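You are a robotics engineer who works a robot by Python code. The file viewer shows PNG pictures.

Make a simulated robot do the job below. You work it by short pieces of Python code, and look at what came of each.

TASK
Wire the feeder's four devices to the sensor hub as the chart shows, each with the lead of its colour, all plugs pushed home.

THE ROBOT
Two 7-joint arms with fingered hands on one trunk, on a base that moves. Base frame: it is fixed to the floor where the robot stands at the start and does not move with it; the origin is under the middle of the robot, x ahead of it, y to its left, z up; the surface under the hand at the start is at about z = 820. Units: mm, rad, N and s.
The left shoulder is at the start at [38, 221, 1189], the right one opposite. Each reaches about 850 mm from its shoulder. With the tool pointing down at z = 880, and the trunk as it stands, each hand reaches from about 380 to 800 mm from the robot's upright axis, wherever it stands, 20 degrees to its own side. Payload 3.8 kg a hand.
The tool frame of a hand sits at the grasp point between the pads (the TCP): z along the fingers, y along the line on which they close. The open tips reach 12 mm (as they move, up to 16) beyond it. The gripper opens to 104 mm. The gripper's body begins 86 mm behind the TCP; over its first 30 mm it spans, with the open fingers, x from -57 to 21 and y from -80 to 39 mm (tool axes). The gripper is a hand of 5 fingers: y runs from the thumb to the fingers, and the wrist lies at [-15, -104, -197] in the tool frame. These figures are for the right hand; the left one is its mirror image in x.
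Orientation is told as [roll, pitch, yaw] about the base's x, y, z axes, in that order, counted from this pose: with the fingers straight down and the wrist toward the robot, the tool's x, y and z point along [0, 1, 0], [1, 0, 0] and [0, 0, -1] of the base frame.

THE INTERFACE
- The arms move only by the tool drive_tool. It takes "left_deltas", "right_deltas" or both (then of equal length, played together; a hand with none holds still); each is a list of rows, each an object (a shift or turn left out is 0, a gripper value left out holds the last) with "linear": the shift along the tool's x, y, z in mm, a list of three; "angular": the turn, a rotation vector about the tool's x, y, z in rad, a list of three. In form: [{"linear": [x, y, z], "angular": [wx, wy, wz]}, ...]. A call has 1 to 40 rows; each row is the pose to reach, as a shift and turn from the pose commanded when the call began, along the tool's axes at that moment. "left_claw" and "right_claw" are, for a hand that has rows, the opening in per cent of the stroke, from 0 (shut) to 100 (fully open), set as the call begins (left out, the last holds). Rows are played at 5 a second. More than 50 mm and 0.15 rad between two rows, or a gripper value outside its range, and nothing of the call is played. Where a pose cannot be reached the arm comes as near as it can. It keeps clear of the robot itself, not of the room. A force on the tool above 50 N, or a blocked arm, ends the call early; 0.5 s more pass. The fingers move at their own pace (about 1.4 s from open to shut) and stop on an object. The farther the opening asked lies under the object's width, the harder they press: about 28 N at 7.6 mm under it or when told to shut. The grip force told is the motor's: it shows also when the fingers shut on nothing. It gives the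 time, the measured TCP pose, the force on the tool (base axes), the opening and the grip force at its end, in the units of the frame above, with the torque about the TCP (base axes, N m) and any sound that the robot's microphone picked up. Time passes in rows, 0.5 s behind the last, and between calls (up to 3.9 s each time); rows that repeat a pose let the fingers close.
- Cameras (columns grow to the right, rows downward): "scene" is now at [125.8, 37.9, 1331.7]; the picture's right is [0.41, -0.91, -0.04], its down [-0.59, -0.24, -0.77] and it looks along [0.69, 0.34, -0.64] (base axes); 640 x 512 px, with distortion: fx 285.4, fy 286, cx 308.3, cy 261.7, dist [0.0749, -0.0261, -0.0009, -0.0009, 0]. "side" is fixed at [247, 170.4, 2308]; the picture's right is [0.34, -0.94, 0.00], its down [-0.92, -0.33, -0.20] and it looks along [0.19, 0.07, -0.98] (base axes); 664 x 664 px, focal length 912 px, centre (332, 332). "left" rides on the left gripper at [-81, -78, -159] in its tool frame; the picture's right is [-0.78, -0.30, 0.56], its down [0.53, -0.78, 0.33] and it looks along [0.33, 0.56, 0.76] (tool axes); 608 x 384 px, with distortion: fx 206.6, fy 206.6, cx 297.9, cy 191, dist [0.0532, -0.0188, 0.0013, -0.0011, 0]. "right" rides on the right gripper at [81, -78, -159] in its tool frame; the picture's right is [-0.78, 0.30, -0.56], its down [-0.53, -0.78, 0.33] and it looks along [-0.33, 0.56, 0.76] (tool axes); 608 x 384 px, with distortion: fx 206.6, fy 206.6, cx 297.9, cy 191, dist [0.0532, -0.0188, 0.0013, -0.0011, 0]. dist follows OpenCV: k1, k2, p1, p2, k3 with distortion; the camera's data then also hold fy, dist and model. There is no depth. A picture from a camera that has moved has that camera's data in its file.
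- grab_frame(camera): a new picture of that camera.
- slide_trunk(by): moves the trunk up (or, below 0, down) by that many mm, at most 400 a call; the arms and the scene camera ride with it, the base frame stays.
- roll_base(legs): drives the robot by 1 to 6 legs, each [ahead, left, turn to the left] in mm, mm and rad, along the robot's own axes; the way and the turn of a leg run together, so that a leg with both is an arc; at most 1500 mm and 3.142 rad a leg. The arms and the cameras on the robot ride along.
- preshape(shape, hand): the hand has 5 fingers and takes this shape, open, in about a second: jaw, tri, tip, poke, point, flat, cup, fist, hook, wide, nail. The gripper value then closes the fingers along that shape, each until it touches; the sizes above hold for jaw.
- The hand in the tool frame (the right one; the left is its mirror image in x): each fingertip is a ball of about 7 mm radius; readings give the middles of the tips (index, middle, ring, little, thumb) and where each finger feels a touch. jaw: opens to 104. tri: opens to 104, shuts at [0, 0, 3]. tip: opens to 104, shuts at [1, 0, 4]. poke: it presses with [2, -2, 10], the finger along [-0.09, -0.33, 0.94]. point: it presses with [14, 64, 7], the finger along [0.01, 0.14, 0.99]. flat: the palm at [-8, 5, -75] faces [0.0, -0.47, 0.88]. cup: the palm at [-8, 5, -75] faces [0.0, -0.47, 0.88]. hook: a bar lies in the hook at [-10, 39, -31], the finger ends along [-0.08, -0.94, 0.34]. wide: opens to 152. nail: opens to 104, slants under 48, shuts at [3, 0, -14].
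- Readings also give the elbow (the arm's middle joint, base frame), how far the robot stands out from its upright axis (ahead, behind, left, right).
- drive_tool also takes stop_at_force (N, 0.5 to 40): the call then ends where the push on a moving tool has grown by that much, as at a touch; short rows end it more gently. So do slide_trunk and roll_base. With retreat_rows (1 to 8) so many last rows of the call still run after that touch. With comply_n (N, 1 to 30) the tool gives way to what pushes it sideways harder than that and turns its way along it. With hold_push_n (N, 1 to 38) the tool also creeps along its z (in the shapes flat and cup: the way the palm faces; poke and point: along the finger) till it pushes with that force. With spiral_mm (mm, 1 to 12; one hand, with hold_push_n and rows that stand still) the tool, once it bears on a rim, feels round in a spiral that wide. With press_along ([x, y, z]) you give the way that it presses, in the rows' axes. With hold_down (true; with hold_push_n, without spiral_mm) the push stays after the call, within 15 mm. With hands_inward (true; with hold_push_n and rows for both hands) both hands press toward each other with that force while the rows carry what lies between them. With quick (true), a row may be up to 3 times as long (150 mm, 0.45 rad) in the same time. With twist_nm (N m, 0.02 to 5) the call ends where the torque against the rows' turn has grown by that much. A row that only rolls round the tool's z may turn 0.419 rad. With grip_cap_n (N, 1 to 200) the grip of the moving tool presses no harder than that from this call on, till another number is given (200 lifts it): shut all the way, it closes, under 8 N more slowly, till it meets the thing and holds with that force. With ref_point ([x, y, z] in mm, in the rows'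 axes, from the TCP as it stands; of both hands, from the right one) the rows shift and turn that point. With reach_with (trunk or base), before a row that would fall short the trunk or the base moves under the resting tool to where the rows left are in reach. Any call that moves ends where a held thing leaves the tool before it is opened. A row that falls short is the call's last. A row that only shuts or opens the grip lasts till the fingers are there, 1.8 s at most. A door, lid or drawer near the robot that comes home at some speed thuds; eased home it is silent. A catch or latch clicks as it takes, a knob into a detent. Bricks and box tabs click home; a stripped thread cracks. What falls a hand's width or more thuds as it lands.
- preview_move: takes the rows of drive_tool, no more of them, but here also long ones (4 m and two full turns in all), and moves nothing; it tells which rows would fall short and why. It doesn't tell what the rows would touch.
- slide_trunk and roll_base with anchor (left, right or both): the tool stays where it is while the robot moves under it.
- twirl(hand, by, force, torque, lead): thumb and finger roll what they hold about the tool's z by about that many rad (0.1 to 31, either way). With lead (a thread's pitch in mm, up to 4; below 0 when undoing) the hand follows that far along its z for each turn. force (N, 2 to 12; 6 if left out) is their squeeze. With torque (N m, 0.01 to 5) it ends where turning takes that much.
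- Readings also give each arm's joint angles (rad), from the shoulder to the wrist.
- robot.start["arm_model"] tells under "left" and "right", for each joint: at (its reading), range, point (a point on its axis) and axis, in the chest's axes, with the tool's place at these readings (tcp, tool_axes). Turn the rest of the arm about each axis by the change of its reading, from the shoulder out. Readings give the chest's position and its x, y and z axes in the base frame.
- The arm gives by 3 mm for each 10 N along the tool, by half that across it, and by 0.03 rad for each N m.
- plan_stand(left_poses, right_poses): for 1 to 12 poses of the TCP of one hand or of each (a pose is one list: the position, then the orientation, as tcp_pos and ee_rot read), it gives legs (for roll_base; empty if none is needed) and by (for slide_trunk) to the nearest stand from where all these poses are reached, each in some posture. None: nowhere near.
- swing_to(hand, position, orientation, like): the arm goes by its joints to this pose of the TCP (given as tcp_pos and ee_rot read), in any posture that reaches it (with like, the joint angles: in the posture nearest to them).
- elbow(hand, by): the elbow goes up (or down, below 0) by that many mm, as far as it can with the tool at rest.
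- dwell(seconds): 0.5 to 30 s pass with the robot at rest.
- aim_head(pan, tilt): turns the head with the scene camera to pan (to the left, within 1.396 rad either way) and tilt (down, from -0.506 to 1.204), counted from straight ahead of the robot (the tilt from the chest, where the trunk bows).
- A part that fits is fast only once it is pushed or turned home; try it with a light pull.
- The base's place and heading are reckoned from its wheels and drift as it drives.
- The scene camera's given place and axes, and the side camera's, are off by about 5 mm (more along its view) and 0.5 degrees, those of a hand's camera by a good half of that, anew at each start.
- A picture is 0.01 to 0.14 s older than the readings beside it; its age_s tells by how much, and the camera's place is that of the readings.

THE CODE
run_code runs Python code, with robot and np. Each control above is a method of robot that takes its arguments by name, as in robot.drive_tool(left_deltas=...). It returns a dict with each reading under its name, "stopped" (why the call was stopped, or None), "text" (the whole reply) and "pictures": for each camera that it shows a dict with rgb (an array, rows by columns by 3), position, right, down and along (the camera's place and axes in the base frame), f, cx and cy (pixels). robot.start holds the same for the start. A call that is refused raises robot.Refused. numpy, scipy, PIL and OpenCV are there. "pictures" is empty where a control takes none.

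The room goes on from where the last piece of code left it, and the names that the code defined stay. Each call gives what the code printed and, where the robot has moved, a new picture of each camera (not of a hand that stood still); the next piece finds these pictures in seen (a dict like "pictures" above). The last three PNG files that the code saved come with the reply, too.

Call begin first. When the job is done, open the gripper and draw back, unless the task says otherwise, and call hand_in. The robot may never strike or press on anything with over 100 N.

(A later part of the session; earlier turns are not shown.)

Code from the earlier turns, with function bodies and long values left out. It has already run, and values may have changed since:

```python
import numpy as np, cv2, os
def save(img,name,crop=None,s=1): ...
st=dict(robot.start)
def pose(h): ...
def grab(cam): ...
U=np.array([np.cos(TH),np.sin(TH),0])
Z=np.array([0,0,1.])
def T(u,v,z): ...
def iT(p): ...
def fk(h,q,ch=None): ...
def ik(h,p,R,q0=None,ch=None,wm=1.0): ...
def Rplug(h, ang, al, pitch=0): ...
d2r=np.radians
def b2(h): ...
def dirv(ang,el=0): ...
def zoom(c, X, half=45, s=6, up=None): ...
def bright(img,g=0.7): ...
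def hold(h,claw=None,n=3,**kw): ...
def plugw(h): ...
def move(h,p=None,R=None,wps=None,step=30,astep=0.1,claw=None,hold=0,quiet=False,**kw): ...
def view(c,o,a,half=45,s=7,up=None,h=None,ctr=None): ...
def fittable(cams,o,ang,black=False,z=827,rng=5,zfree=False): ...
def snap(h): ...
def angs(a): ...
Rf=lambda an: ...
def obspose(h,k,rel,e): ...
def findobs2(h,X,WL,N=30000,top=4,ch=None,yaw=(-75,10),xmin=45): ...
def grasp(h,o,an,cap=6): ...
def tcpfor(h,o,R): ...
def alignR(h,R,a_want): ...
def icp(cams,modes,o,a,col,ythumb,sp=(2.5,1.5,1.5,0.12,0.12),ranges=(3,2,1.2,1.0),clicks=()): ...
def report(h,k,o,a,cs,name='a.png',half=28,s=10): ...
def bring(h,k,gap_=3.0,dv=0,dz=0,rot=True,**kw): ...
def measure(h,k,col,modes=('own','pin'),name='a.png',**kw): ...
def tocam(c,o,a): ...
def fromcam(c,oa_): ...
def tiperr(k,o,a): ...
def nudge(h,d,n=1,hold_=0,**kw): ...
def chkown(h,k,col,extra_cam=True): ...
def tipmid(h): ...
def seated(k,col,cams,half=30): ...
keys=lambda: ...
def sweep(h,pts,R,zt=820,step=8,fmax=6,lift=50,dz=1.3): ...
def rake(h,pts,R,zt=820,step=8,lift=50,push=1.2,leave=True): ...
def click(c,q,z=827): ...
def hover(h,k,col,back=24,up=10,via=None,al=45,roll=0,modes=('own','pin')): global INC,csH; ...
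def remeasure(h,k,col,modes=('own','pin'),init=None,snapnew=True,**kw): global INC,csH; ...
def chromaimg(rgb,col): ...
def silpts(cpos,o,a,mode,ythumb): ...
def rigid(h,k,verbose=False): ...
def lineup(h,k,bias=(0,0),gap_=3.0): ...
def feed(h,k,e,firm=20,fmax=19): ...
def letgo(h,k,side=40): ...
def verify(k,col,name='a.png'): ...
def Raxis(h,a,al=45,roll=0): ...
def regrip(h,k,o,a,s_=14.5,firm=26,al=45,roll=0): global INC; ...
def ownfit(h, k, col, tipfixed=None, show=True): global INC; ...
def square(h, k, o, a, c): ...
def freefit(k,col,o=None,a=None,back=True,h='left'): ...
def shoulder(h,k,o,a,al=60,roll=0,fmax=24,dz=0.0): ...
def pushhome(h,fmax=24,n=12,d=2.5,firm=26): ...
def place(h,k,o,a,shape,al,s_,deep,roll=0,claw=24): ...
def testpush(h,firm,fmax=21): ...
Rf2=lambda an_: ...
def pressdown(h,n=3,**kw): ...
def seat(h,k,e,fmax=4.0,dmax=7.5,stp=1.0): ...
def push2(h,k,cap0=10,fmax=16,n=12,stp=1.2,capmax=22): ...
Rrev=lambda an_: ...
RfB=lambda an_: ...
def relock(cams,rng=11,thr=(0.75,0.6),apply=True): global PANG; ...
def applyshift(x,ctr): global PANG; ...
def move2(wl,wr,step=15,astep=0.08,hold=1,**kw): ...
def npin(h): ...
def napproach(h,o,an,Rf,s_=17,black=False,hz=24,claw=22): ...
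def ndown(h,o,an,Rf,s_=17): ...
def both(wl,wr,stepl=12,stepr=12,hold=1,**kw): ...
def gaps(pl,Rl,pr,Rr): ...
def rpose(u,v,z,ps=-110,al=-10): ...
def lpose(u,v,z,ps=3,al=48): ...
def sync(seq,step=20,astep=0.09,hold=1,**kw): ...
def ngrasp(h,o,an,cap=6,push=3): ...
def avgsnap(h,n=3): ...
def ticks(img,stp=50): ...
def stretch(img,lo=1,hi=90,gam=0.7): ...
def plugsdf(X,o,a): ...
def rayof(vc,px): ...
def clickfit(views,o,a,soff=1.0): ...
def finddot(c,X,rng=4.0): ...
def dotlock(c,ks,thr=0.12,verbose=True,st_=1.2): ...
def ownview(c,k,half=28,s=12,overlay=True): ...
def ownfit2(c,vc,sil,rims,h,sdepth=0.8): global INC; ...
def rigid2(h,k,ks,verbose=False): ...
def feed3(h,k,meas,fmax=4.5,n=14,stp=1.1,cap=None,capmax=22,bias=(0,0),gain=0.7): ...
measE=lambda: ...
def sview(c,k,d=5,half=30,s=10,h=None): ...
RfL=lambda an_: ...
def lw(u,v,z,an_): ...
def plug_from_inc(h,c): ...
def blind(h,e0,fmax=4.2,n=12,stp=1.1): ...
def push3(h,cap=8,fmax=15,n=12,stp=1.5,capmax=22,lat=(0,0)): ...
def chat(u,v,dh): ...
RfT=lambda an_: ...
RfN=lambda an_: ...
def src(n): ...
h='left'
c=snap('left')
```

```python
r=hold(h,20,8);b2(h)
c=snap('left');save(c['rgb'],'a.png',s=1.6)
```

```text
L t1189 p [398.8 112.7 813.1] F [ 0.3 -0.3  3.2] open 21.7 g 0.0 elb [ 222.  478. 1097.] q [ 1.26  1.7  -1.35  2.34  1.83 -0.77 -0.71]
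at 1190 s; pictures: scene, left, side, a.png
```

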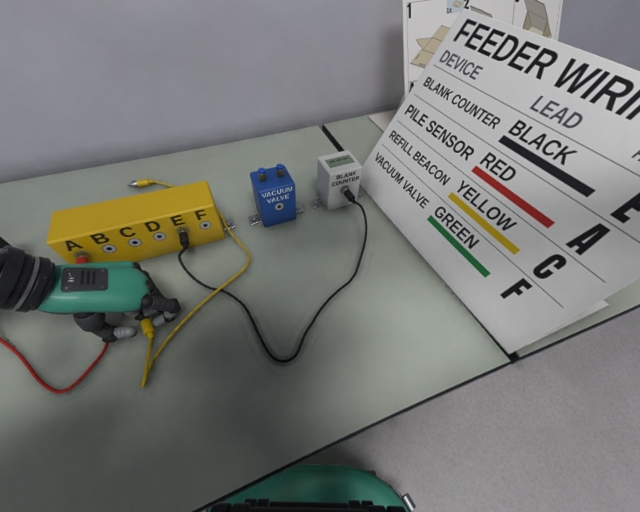

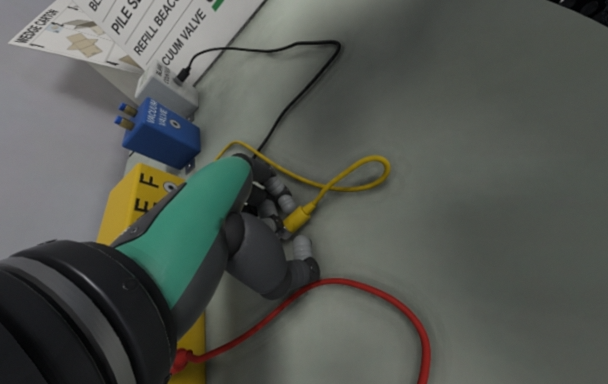

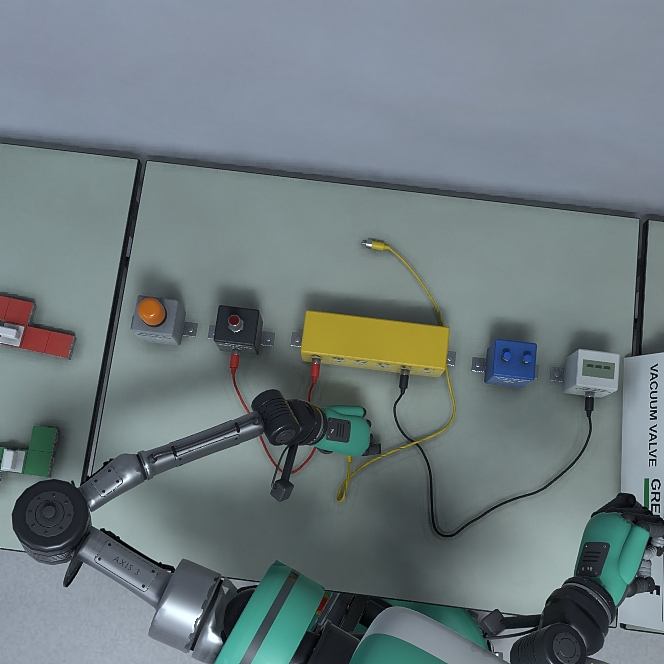

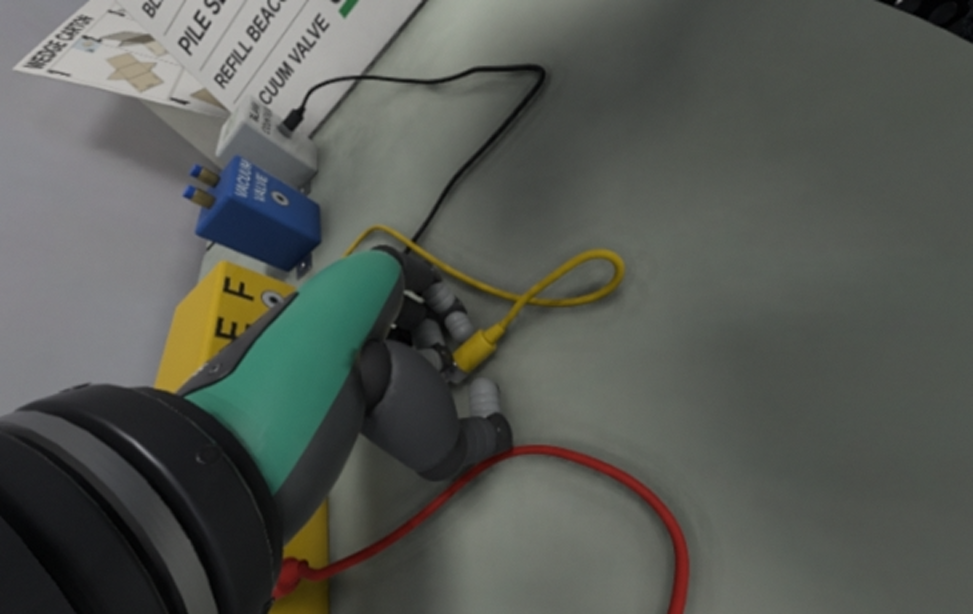

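```python
r=move(h,wps=[lpose(395,110,829,3,0),lpose(395,100,831,3,0),lpose(395,96,850,3,0)],step=2.5,hold=1,claw=24)
r=move(h,wps=[lpose(420,110,960,20,0),lpose(560,120,1010,70,0)],step=20,astep=0.08,hold=2)
save(grab('side')['rgb'],'b.png',crop=(100,120,664,620),s=2)
```

```text
L t1195 p [397.6  96.2 835.7] F [-0.6  1.1 -1. ] open 25.4 g 0.1 elb [ 227.  472. 1095.] q [ 1.28  1.67 -1.29  2.38  1.79 -0.82 -0.59]
L t1199 p [560.8 122.  996.2] F [ 0.2 -0.   0.4] open 25.4 g 0.1 elb [ 300.  433. 1083.] q [ 1.58  1.38 -1.02  2.09  1.29 -1.41  0.7 ]
at 1199 s; pictures: scene, left, side, b.png
```

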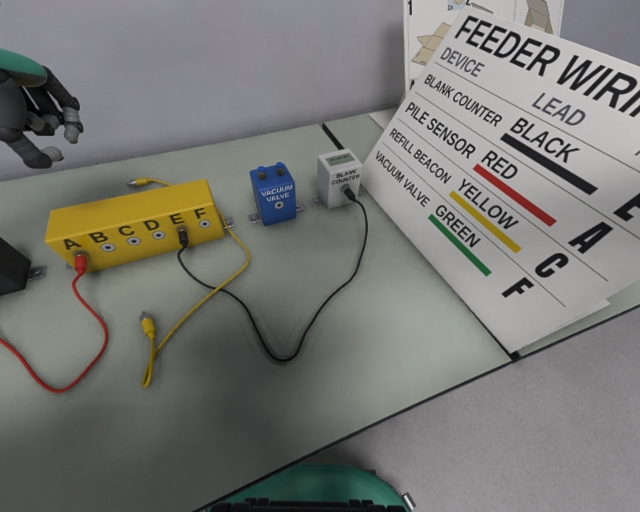

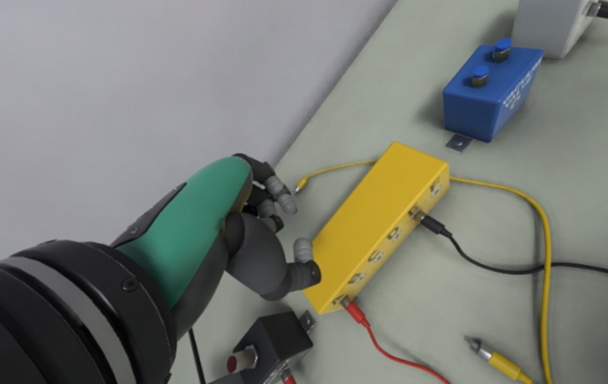

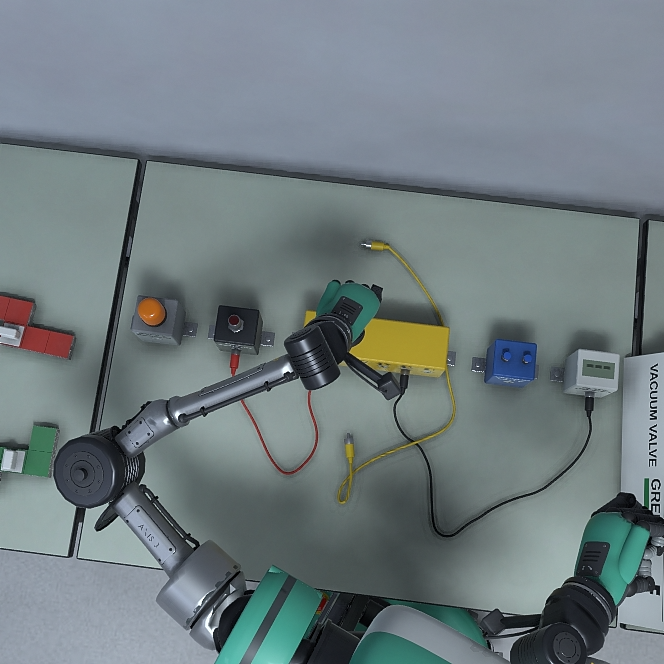

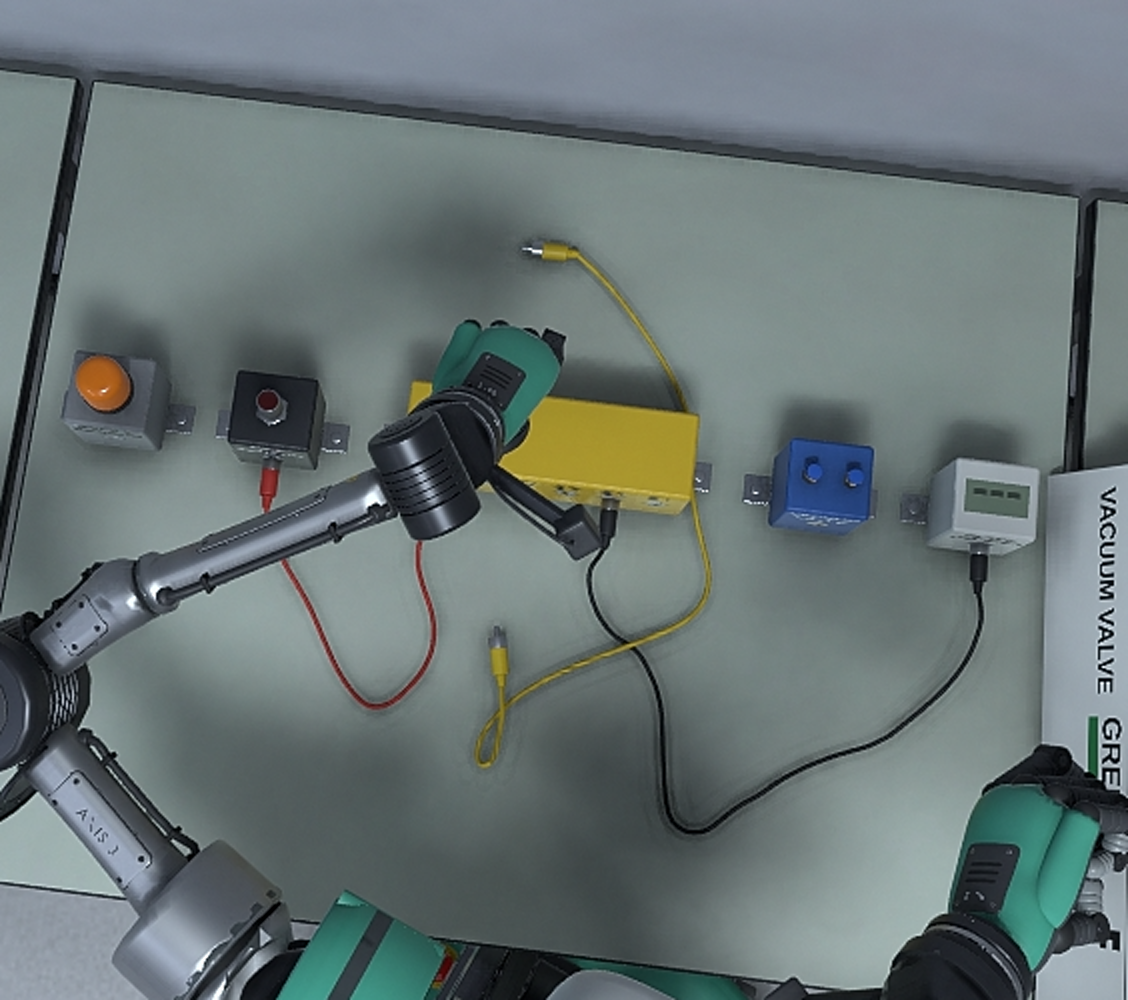

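```python
c0=snap('left')
Rf0=lambda an:Rplug('left',an,0)
r=move(h,wps=[lpose(450,110,970,25,0),lpose(395,105,880,10,0)],step=20,astep=0.08,hold=2,claw=22)
c1=snap('left')
o=T(412,105,827);an=d2r(10)
o,an=fittable([c0,c1],o,an,False,rng=8)
save(np.hstack([view(c_,o,dirv(an),45,6,h='left' if c_ is c1 else None)['rgb'] for c_ in (c0,c1)]),'a.png')
```

```text
L t1203 p [397.  104.1 864.9] F [-0.5 -1.5  0.1] open 22.1 g 0.1 elb [ 208.  478. 1108.] q [ 1.31  1.76 -1.22  2.44  1.81 -0.83 -0.46]
fit [410.3 109.  827. ] ang 12.5 score 0.82 shift [-1.59  3.32  0.88]
at 1203 s; pictures: scene, left, side, a.png
```

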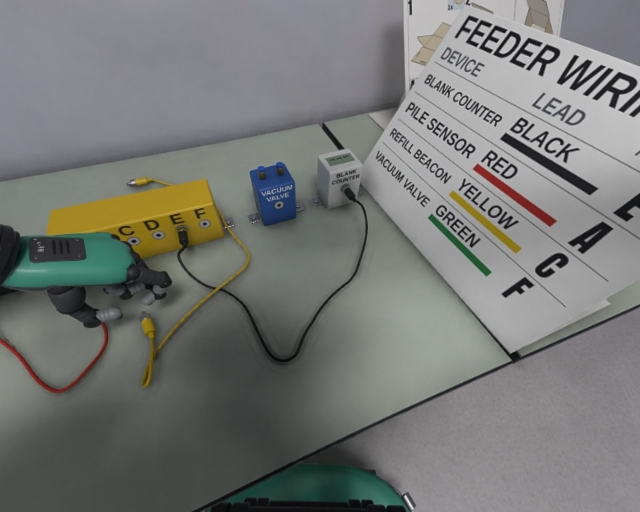

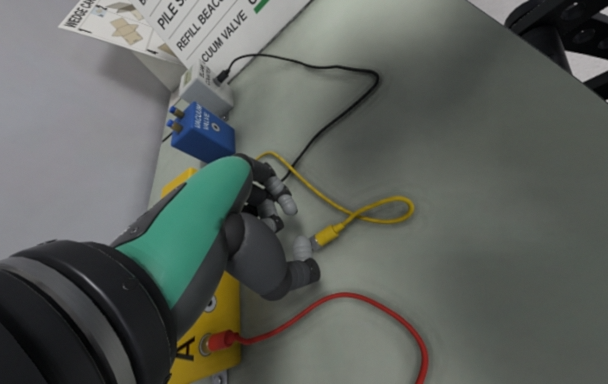

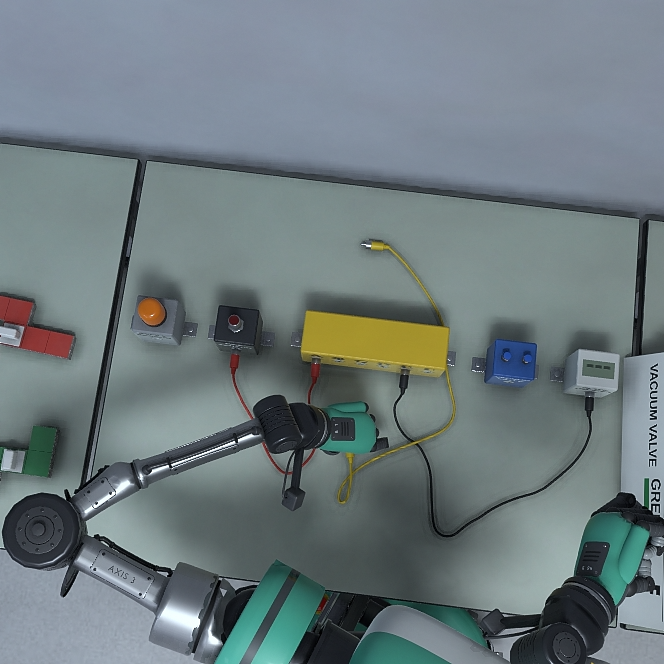

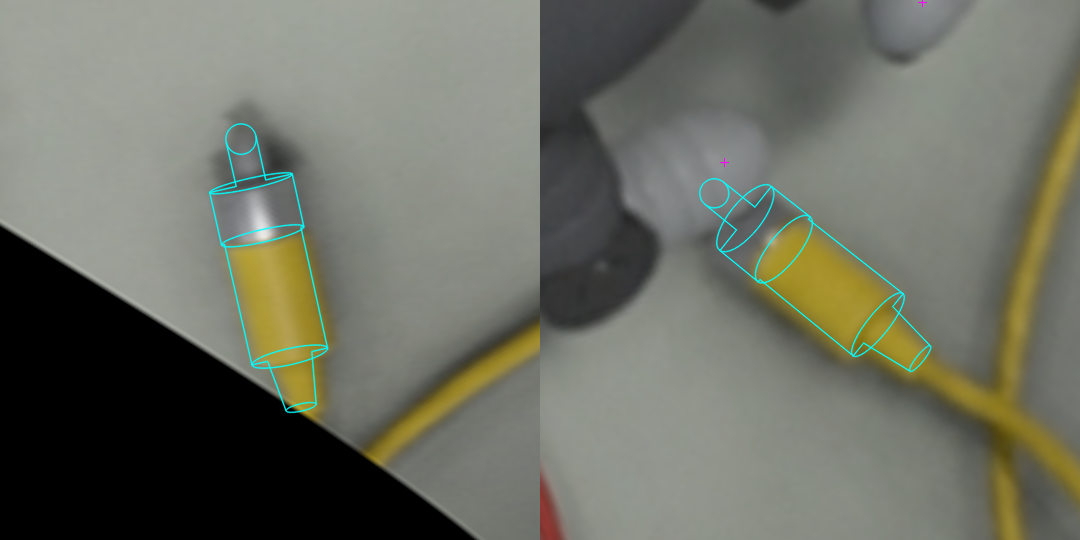

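```python
o,an,c=napproach(h,o,an,Rf0,s_=17)
c=ndown(h,o,an,Rf0,17)
v1=view(c,o,dirv(an),45,6,h='left')['rgb']
ngrasp(h,o,an,cap=8)
p,R=pose(h);r=move(h,p+Z*25,R,step=4,hold=1,claw=0,grip_cap_n=11)
c=snap(h);o_,a_=plugw(h)
save(np.hstack([v1,view(c,o_,a_,45,6,h='left')['rgb']]),'a.png')
```

```text
fit [409.9 109.  827. ] ang 8.7 score 0.80 shift [-0.54  1.05 -1.34]
STOPPED: stopped in row 11 (left hand): the force on the tool changed by as much as was asked; the commanded pose now lies on the row's line, as far along as the tool got
L t1208 p [395.3 106.3 812.8] F [-1.1  0.3  0.6] open 23.4 g 0.2 elb [ 220.  474. 1100.] q [ 1.21  1.72 -1.3   2.4   1.72 -0.72 -0.52]
 touch [[-5.9, 14.0, -6.9], None, None, None, None] tips [array([395.8,  88.3, 826.9]), array([390.3, 126.3, 827.8])] want [393.1 106.5 827. ]
grasp s=18.4 open 9.3 g 7.9 [[-5.7, 9.0, -12.4], None, None, None, [-2.2, -8.2, -15.2]] [[-4.6, 10.6, -14.0], [-2.9, -13.2, -15.7]] [array([392.6,  95.2, 826.6]), array([390.7, 118.9, 828.3])]
L t1212 p [395.5 107.3 836.9] F [-0.3 -0.5  0.2] open 8.0 g 11.0 elb [ 213.  478. 1104.] q [ 1.24  1.74 -1.25  2.42  1.78 -0.77 -0.52]
at 1212 s; pictures: scene, left, side, a.png
```

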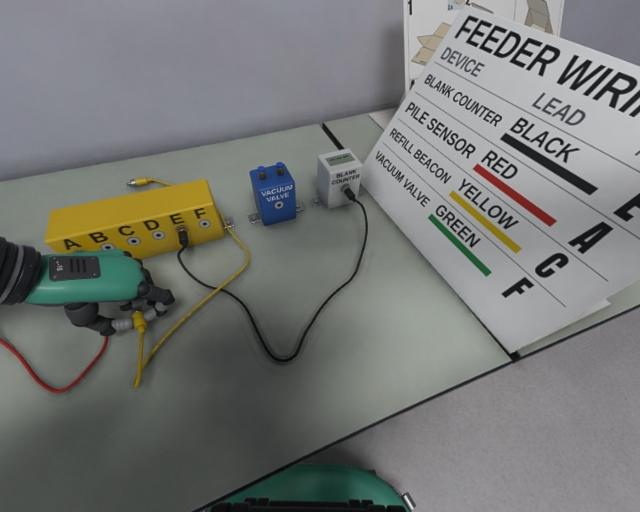

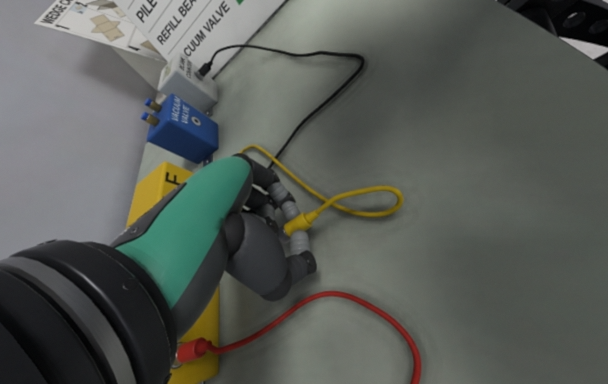

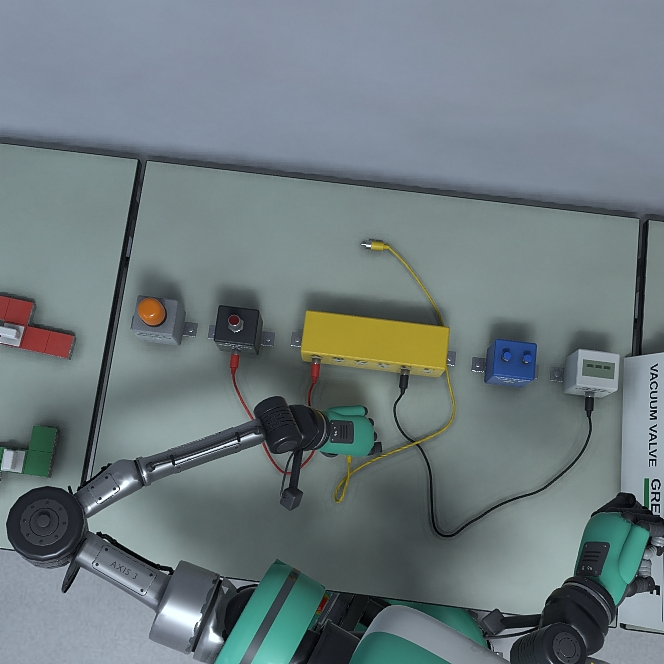

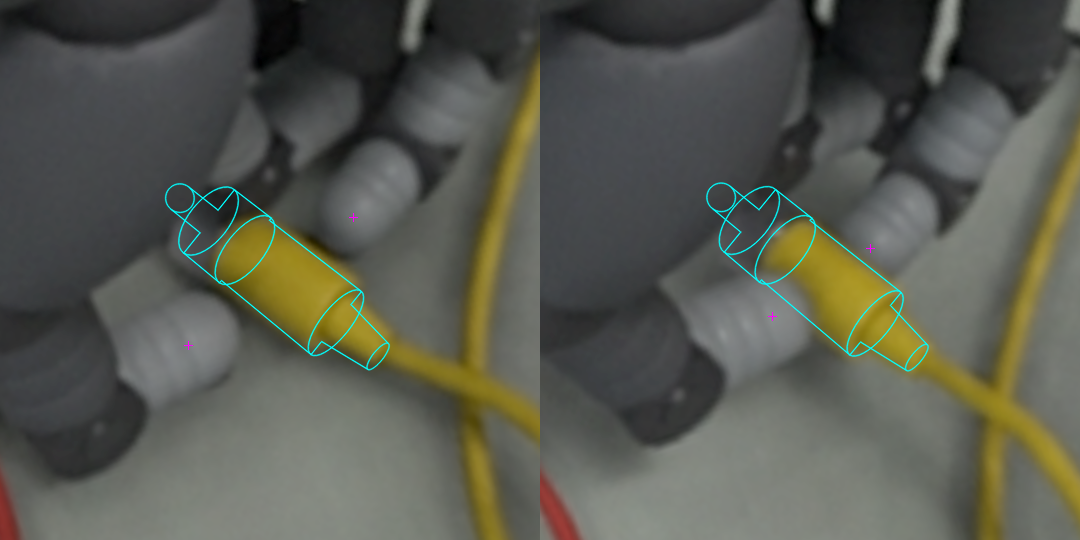

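```python
r=move(h,wps=[lpose(400,90,930,8,0),lpose(415,-20,950,5,0),lpose(425,-105,910,0,0),lpose(425,-105,845,-3,0)],step=12,astep=0.06,hold=2)
r=move(h,*lpose(425,-105,825,-3,0),step=2,stop_at_force=2.5)
```

```text
L t1219 p [ 427.  -105.3  829.4] F [ 0.  -0.3 -0.1] open 7.9 g 11.3 elb [ 379.  321. 1004.] q [ 1.35  0.86 -1.25  2.    1.43 -1.04 -0.2 ]
STOPPED: stopped in row 10 (left hand): the force on the tool changed by as much as was asked; the commanded pose now lies on the row's line, as far along as the tool got
L t1222 p [ 428.6 -107.4  812.5] F [ 0.3  0.2 -0.7] open 8.3 g 10.3 elb [375. 319. 996.] q [ 1.32  0.85 -1.27  1.98  1.41 -1.   -0.22]
at 1222 s; pictures: scene, left, side
```

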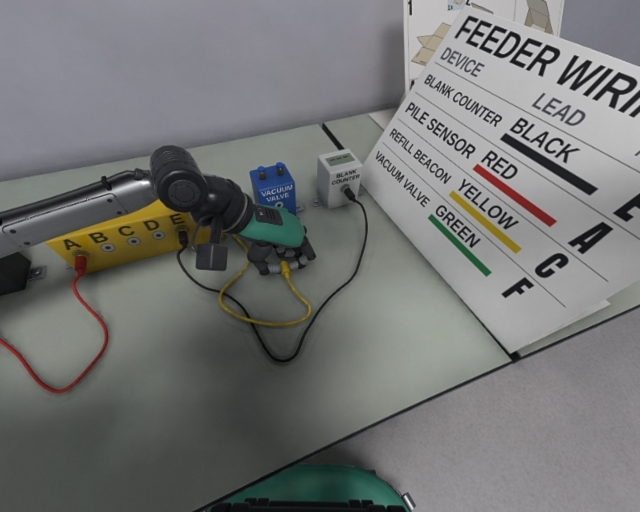

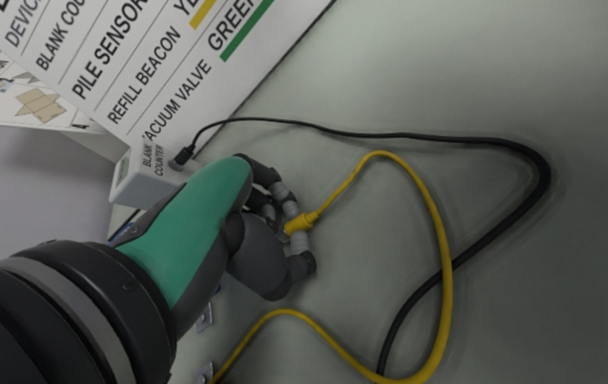

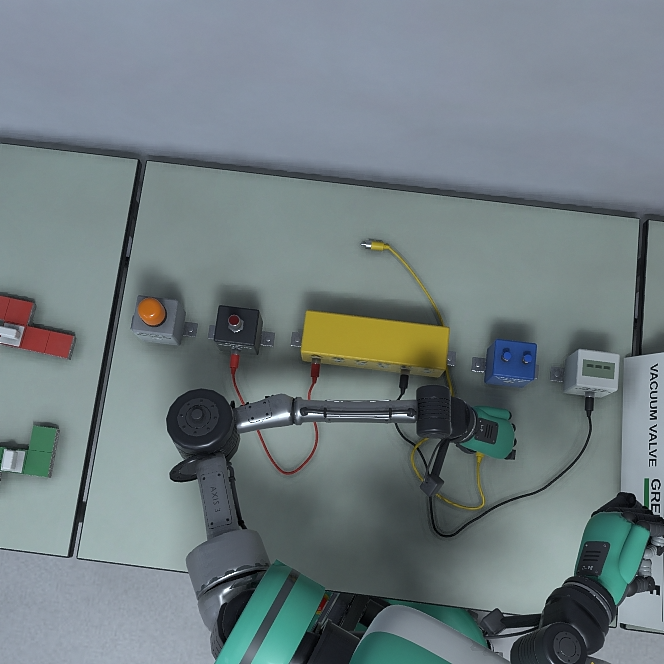

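```python
r=hold(h,22,7)
r=move(h,wps=[lpose(425,-105,850,-3,0)],step=3,hold=0,quiet=True)
r=move(h,wps=[lpose(440,-80,970,10,0),lpose(580,30,1010,60,0),lpose(720,110,960,92,0),lpose(735,115,900,95,0)],step=20,astep=0.08,hold=2)
c1=snap('left')
o=T(738,135,827);an=d2r(95)
o,an=fittable([c1],o,an,False,rng=10)
save(view(c1,o,dirv(an),45,6,h='left')['rgb'],'a.png')
```

```text
L t1233 p [734.6 117.  885.9] F [-0.8 -0.9 -0.5] open 23.3 g 0.1 elb [ 380.  337. 1042.] q [ 1.54  0.94 -1.2   1.41  0.9  -1.3   0.92]
fit [736.5 127.7 827. ] ang 94.4 score 0.84 shift [-1.64 -7.35 -0.21]
at 1233 s; pictures: scene, left, side, a.png
```

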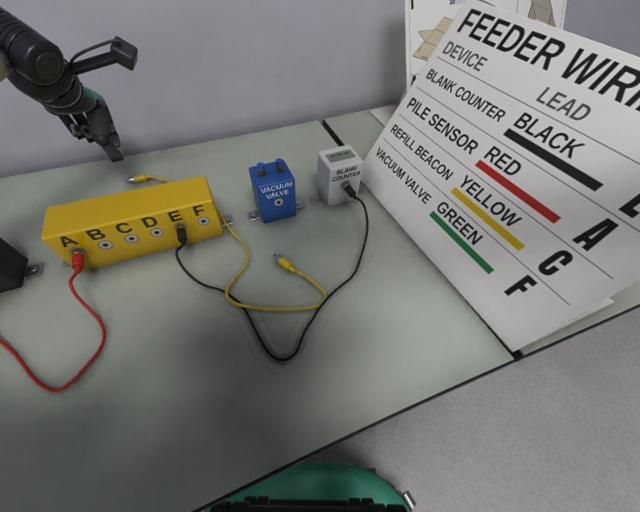

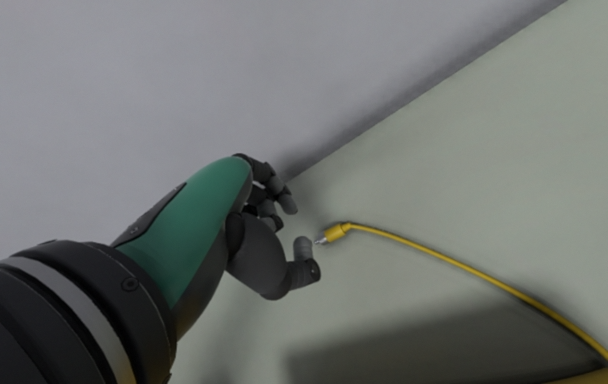

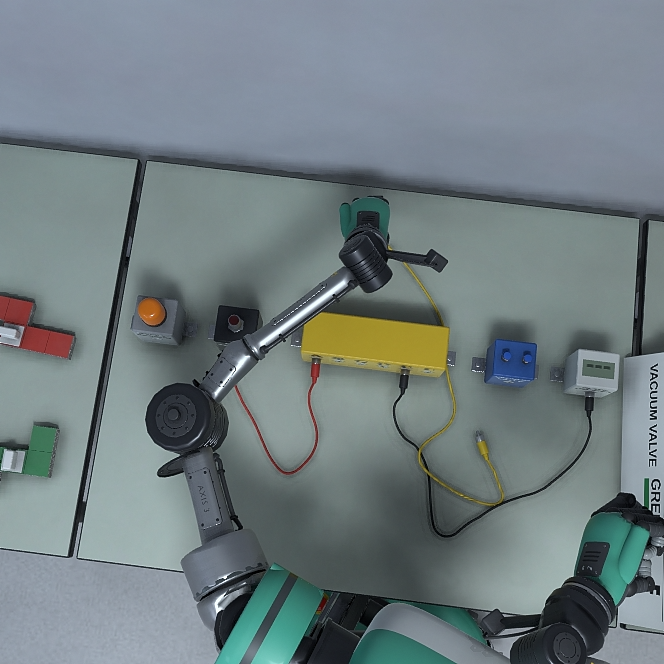

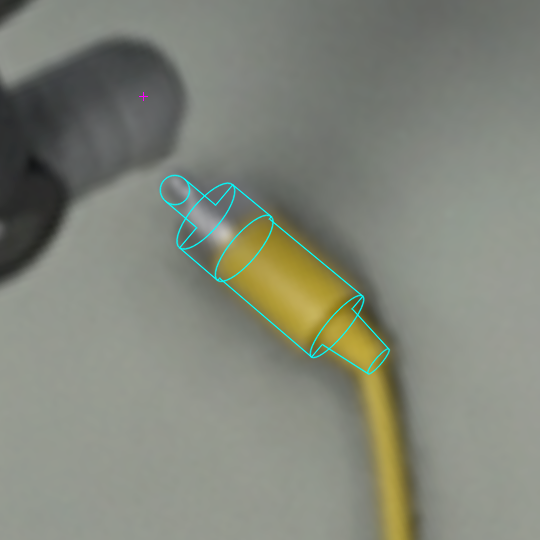

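```python
o,an,c=napproach(h,o,an,Rf0,s_=17)
c=ndown(h,o,an,Rf0,17)
v1=view(c,o,dirv(an),45,6,h='left')['rgb']
ngrasp(h,o,an,cap=8)
p,R=pose(h);r=move(h,p+Z*25,R,step=4,hold=1,claw=0,grip_cap_n=11)
c=snap(h);o_,a_=plugw(h)
save(np.hstack([v1,view(c,o_,a_,45,6,h='left')['rgb']]),'a.png')
```

```text
fit [737.7 124.7 827. ] ang 91.3 score 0.79 shift [ 0.41 -2.98 -1.09]
STOPPED: stopped in row 11 (left hand): the force on the tool changed by as much as was asked; the commanded pose now lies on the row's line, as far along as the tool got
L t1238 p [737.1 109.2 812.5] F [ 0.2 -1.   0.4] open 22.6 g 0.1 elb [ 379.  330. 1024.] q [ 1.43  0.92 -1.25  1.36  0.85 -1.12  0.92]
 touch [[-6.0, 13.8, -7.5], None, None, None, None] tips [array([755.7, 107.9, 825.8]), array([718.9, 105.4, 827.9])] want [738.1 107.7 827. ]
grasp s=18.0 open 9.9 g 8.5 [[-4.6, 8.9, -11.9], None, None, None, [-3.5, -7.4, -15.7]] [[-3.2, 11.2, -14.1], [-2.9, -13.1, -16.1]] [array([748.4, 106.8, 827.2]), array([724. , 106.6, 829.1])]
L t1243 p [738.4 110.  836.5] F [0.2 0.5 0.2] open 8.4 g 10.9 elb [ 379.  332. 1026.] q [ 1.46  0.92 -1.23  1.38  0.88 -1.17  0.89]
at 1244 s; pictures: scene, left, side, a.png
```

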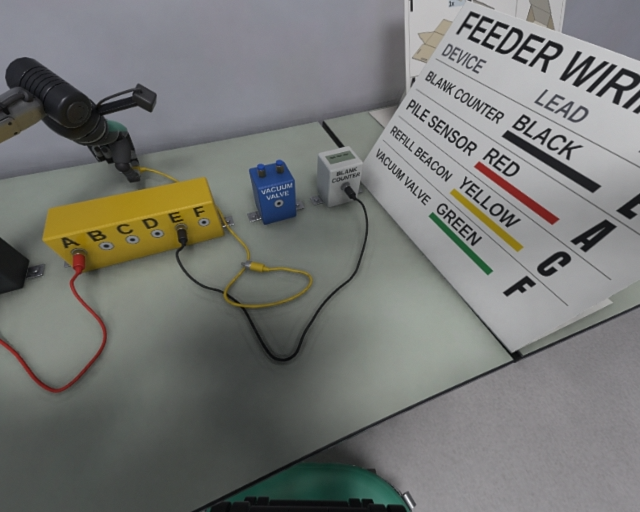

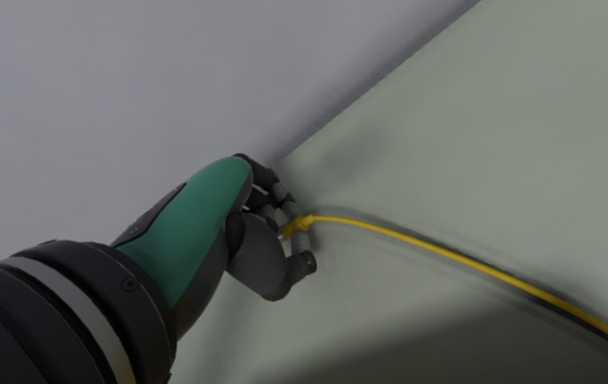

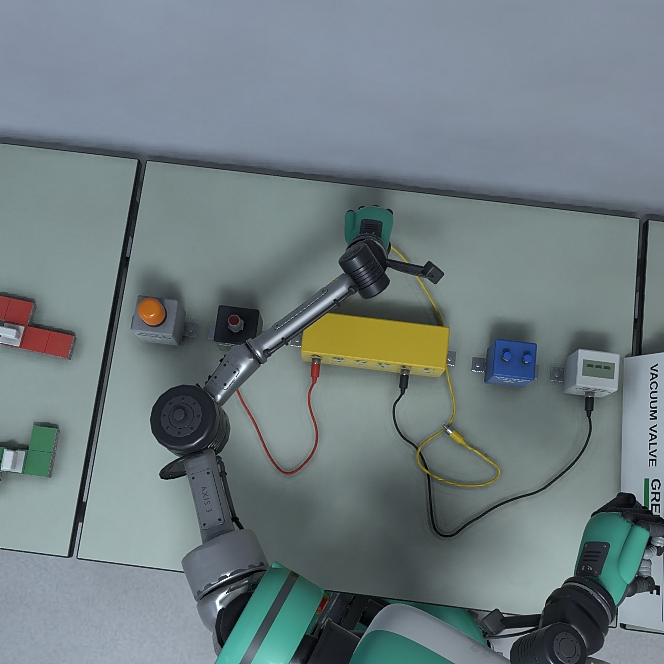

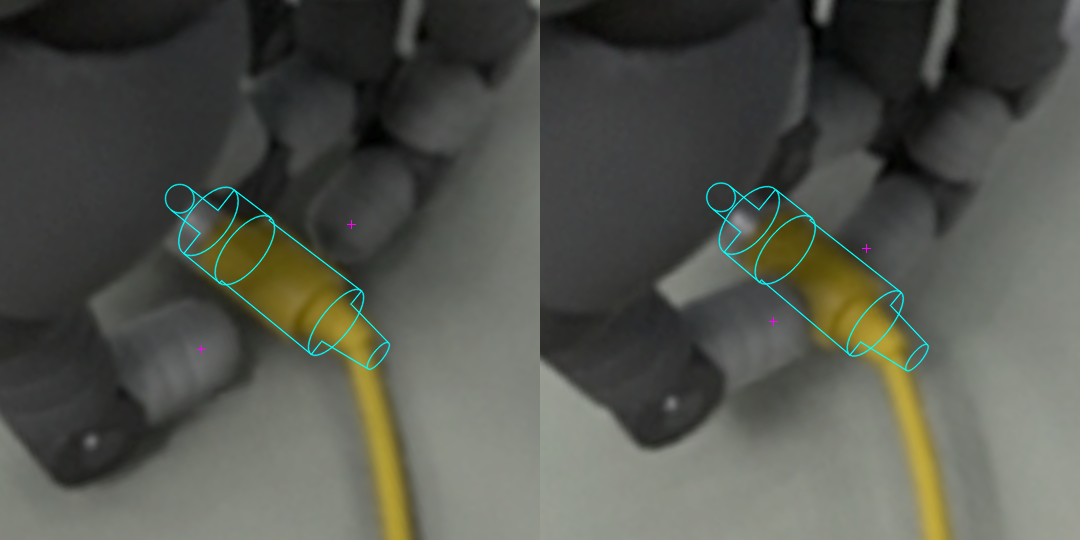

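```python
cs=grab('scene');cd=grab('side')
v1=zoom(cs,T(440,-45,827),110,3.5);v2=zoom(cd,T(440,-60,827),110,3.5,up=U)
save(np.hstack([bright(v1['rgb'],0.8),bright(v2['rgb'],0.8)]),'a.png')
```

```text
at 1246 s; pictures: a.png
```

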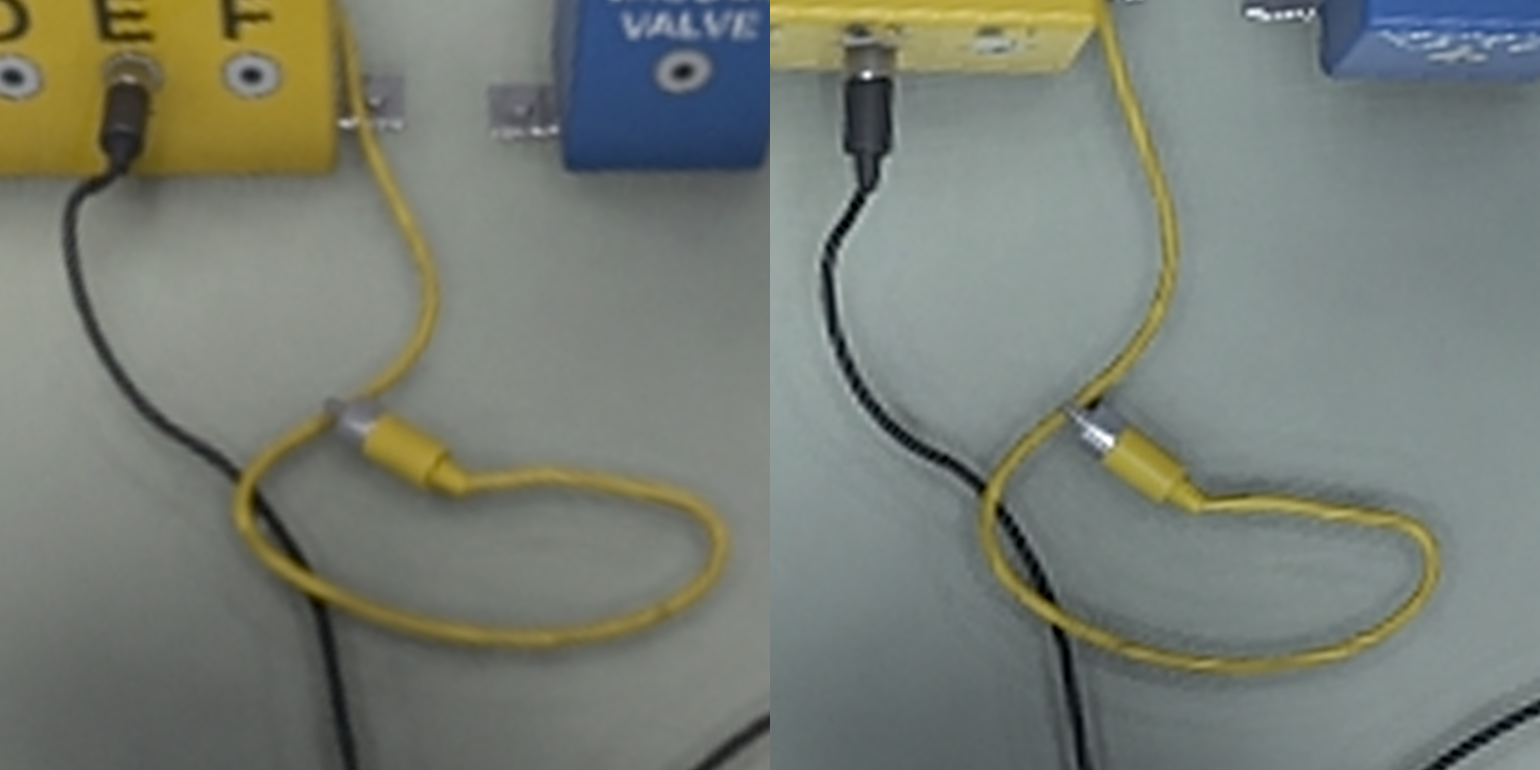

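```python
q=np.array(st['left_joint angles'])
path=[(735,105,950,90,0),(650,80,1060,75,0),(540,100,1100,45,0),(450,200,1080,20,0),(410,300,980,10,0),(400,345,880,5,0),(400,345,827,5,0)]
for w in path:
    p,R=lpose(*w);q,e1,e2,m=ik(h,p,R,q,wm=0.1);print(w,q.round(2),round(e1,1),round(e2,3),round(m,2),iT(fk(h,q)[2][3]).round())
r=move(h,wps=[lpose(*w) for w in path[:3]],step=12,astep=0.06,hold=2)
```

```text
(735, 105, 950, 90, 0) [ 1.57  0.91 -1.11  1.39  0.93 -1.37  0.78] 0.0 0.0 0.64 [ 386.  328. 1054.]
(650, 80, 1060, 75, 0) [ 1.67  0.98 -0.95  1.65  1.13 -1.59  0.63] 0.0 0.0 0.42 [ 376.  349. 1080.]
(540, 100, 1100, 45, 0) [ 1.46  1.14 -0.55  1.91  1.5  -1.67  0.24] 0.0 0.0 0.34 [ 344.  392. 1063.]
(450, 200, 1080, 20, 0) [ 0.36  1.31  0.61  2.06  1.92 -1.74 -0.27] 0.0 0.0 0.26 [ 256.  455. 1028.]
(410, 300, 980, 10, 0) [-0.42  1.    1.24  2.1   1.95 -1.81 -0.8 ] 0.0 0.0 0.2 [149. 469. 971.]
(400, 345, 880, 5, 0) [-0.61  0.85  1.16  2.02  1.85 -1.73 -1.19] 0.0 0.0 0.27 [ 97. 462. 958.]
(400, 345, 827, 5, 0) [-0.62  0.8   1.04  2.    1.77 -1.64 -1.29] 0.0 0.0 0.37 [ 85. 457. 949.]
L t1252 p [ 541.4  102.6 1085.7] F [-0.6 -0.2 -0.4] open 7.9 g 10.7 elb [ 326.  411. 1094.] q [ 1.73  1.25 -0.89  1.92  1.6  -1.54  0.25]
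at 1253 s; pictures: scene, left, side
```

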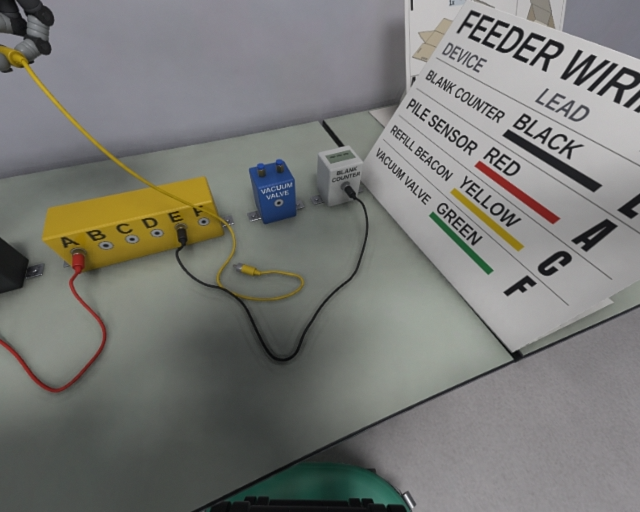

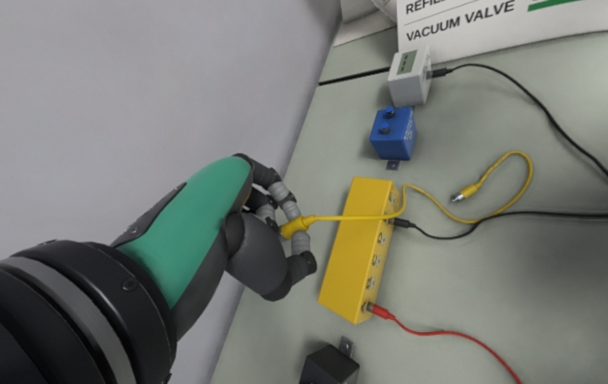

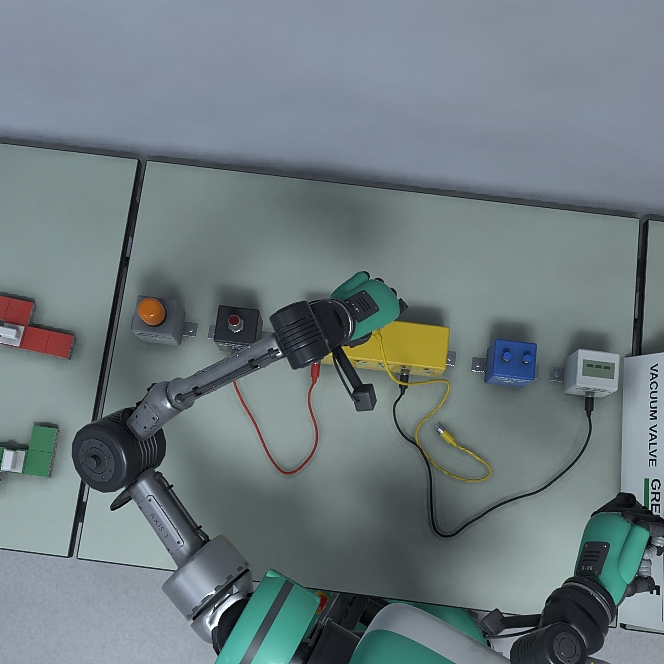

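```python
r=move(h,wps=[lpose(450,160,1110,22,0),lpose(395,250,1030,10,0),lpose(385,330,930,5,0),lpose(385,345,865,5,0)],step=12,astep=0.06,hold=2)
```

```text
L t1261 p [388.  345.2 850.7] F [-0.1  0.3 -0.1] open 8.4 g 10.6 elb [  71.  484. 1099.] q [ 1.68  2.22 -1.63  2.06  2.21 -1.27 -1.43]
at 1261 s; pictures: scene, left, side
```

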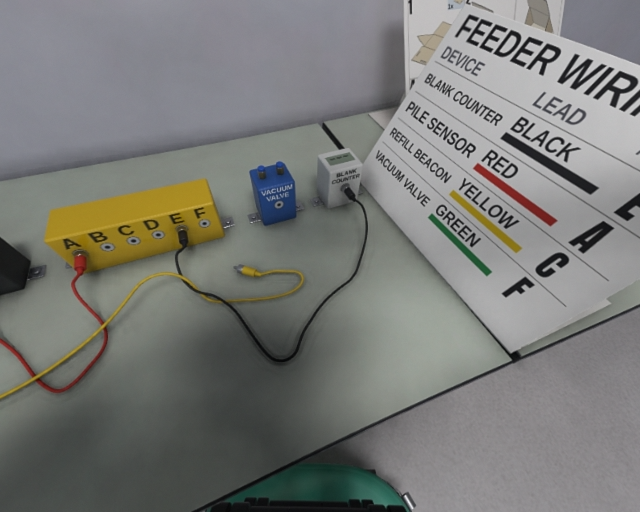

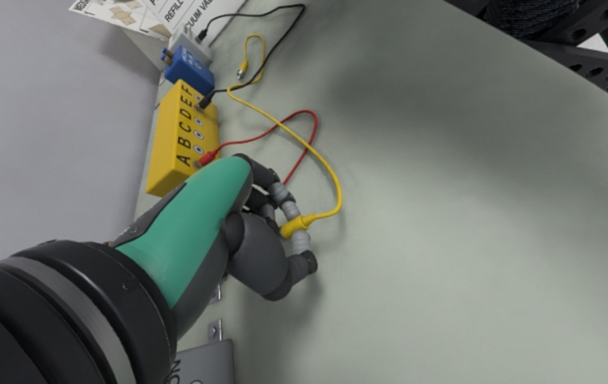

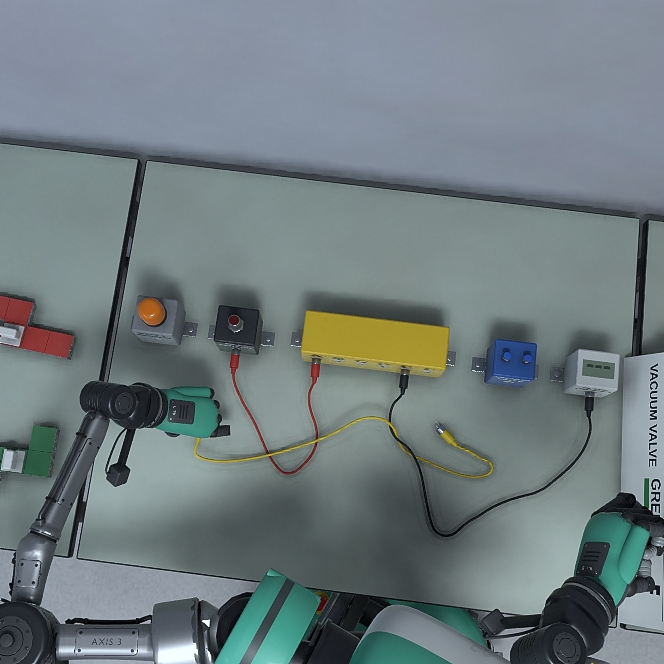

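```python
cs=grab('scene');cd=grab('side')
v1=zoom(cs,T(410,10,827),110,3.5);v2=zoom(cd,T(410,-10,827),110,3.5,up=U)
save(np.hstack([bright(v1['rgb'],0.8),bright(v2['rgb'],0.8)]),'a.png')
```

```text
at 1261 s; pictures: a.png
```

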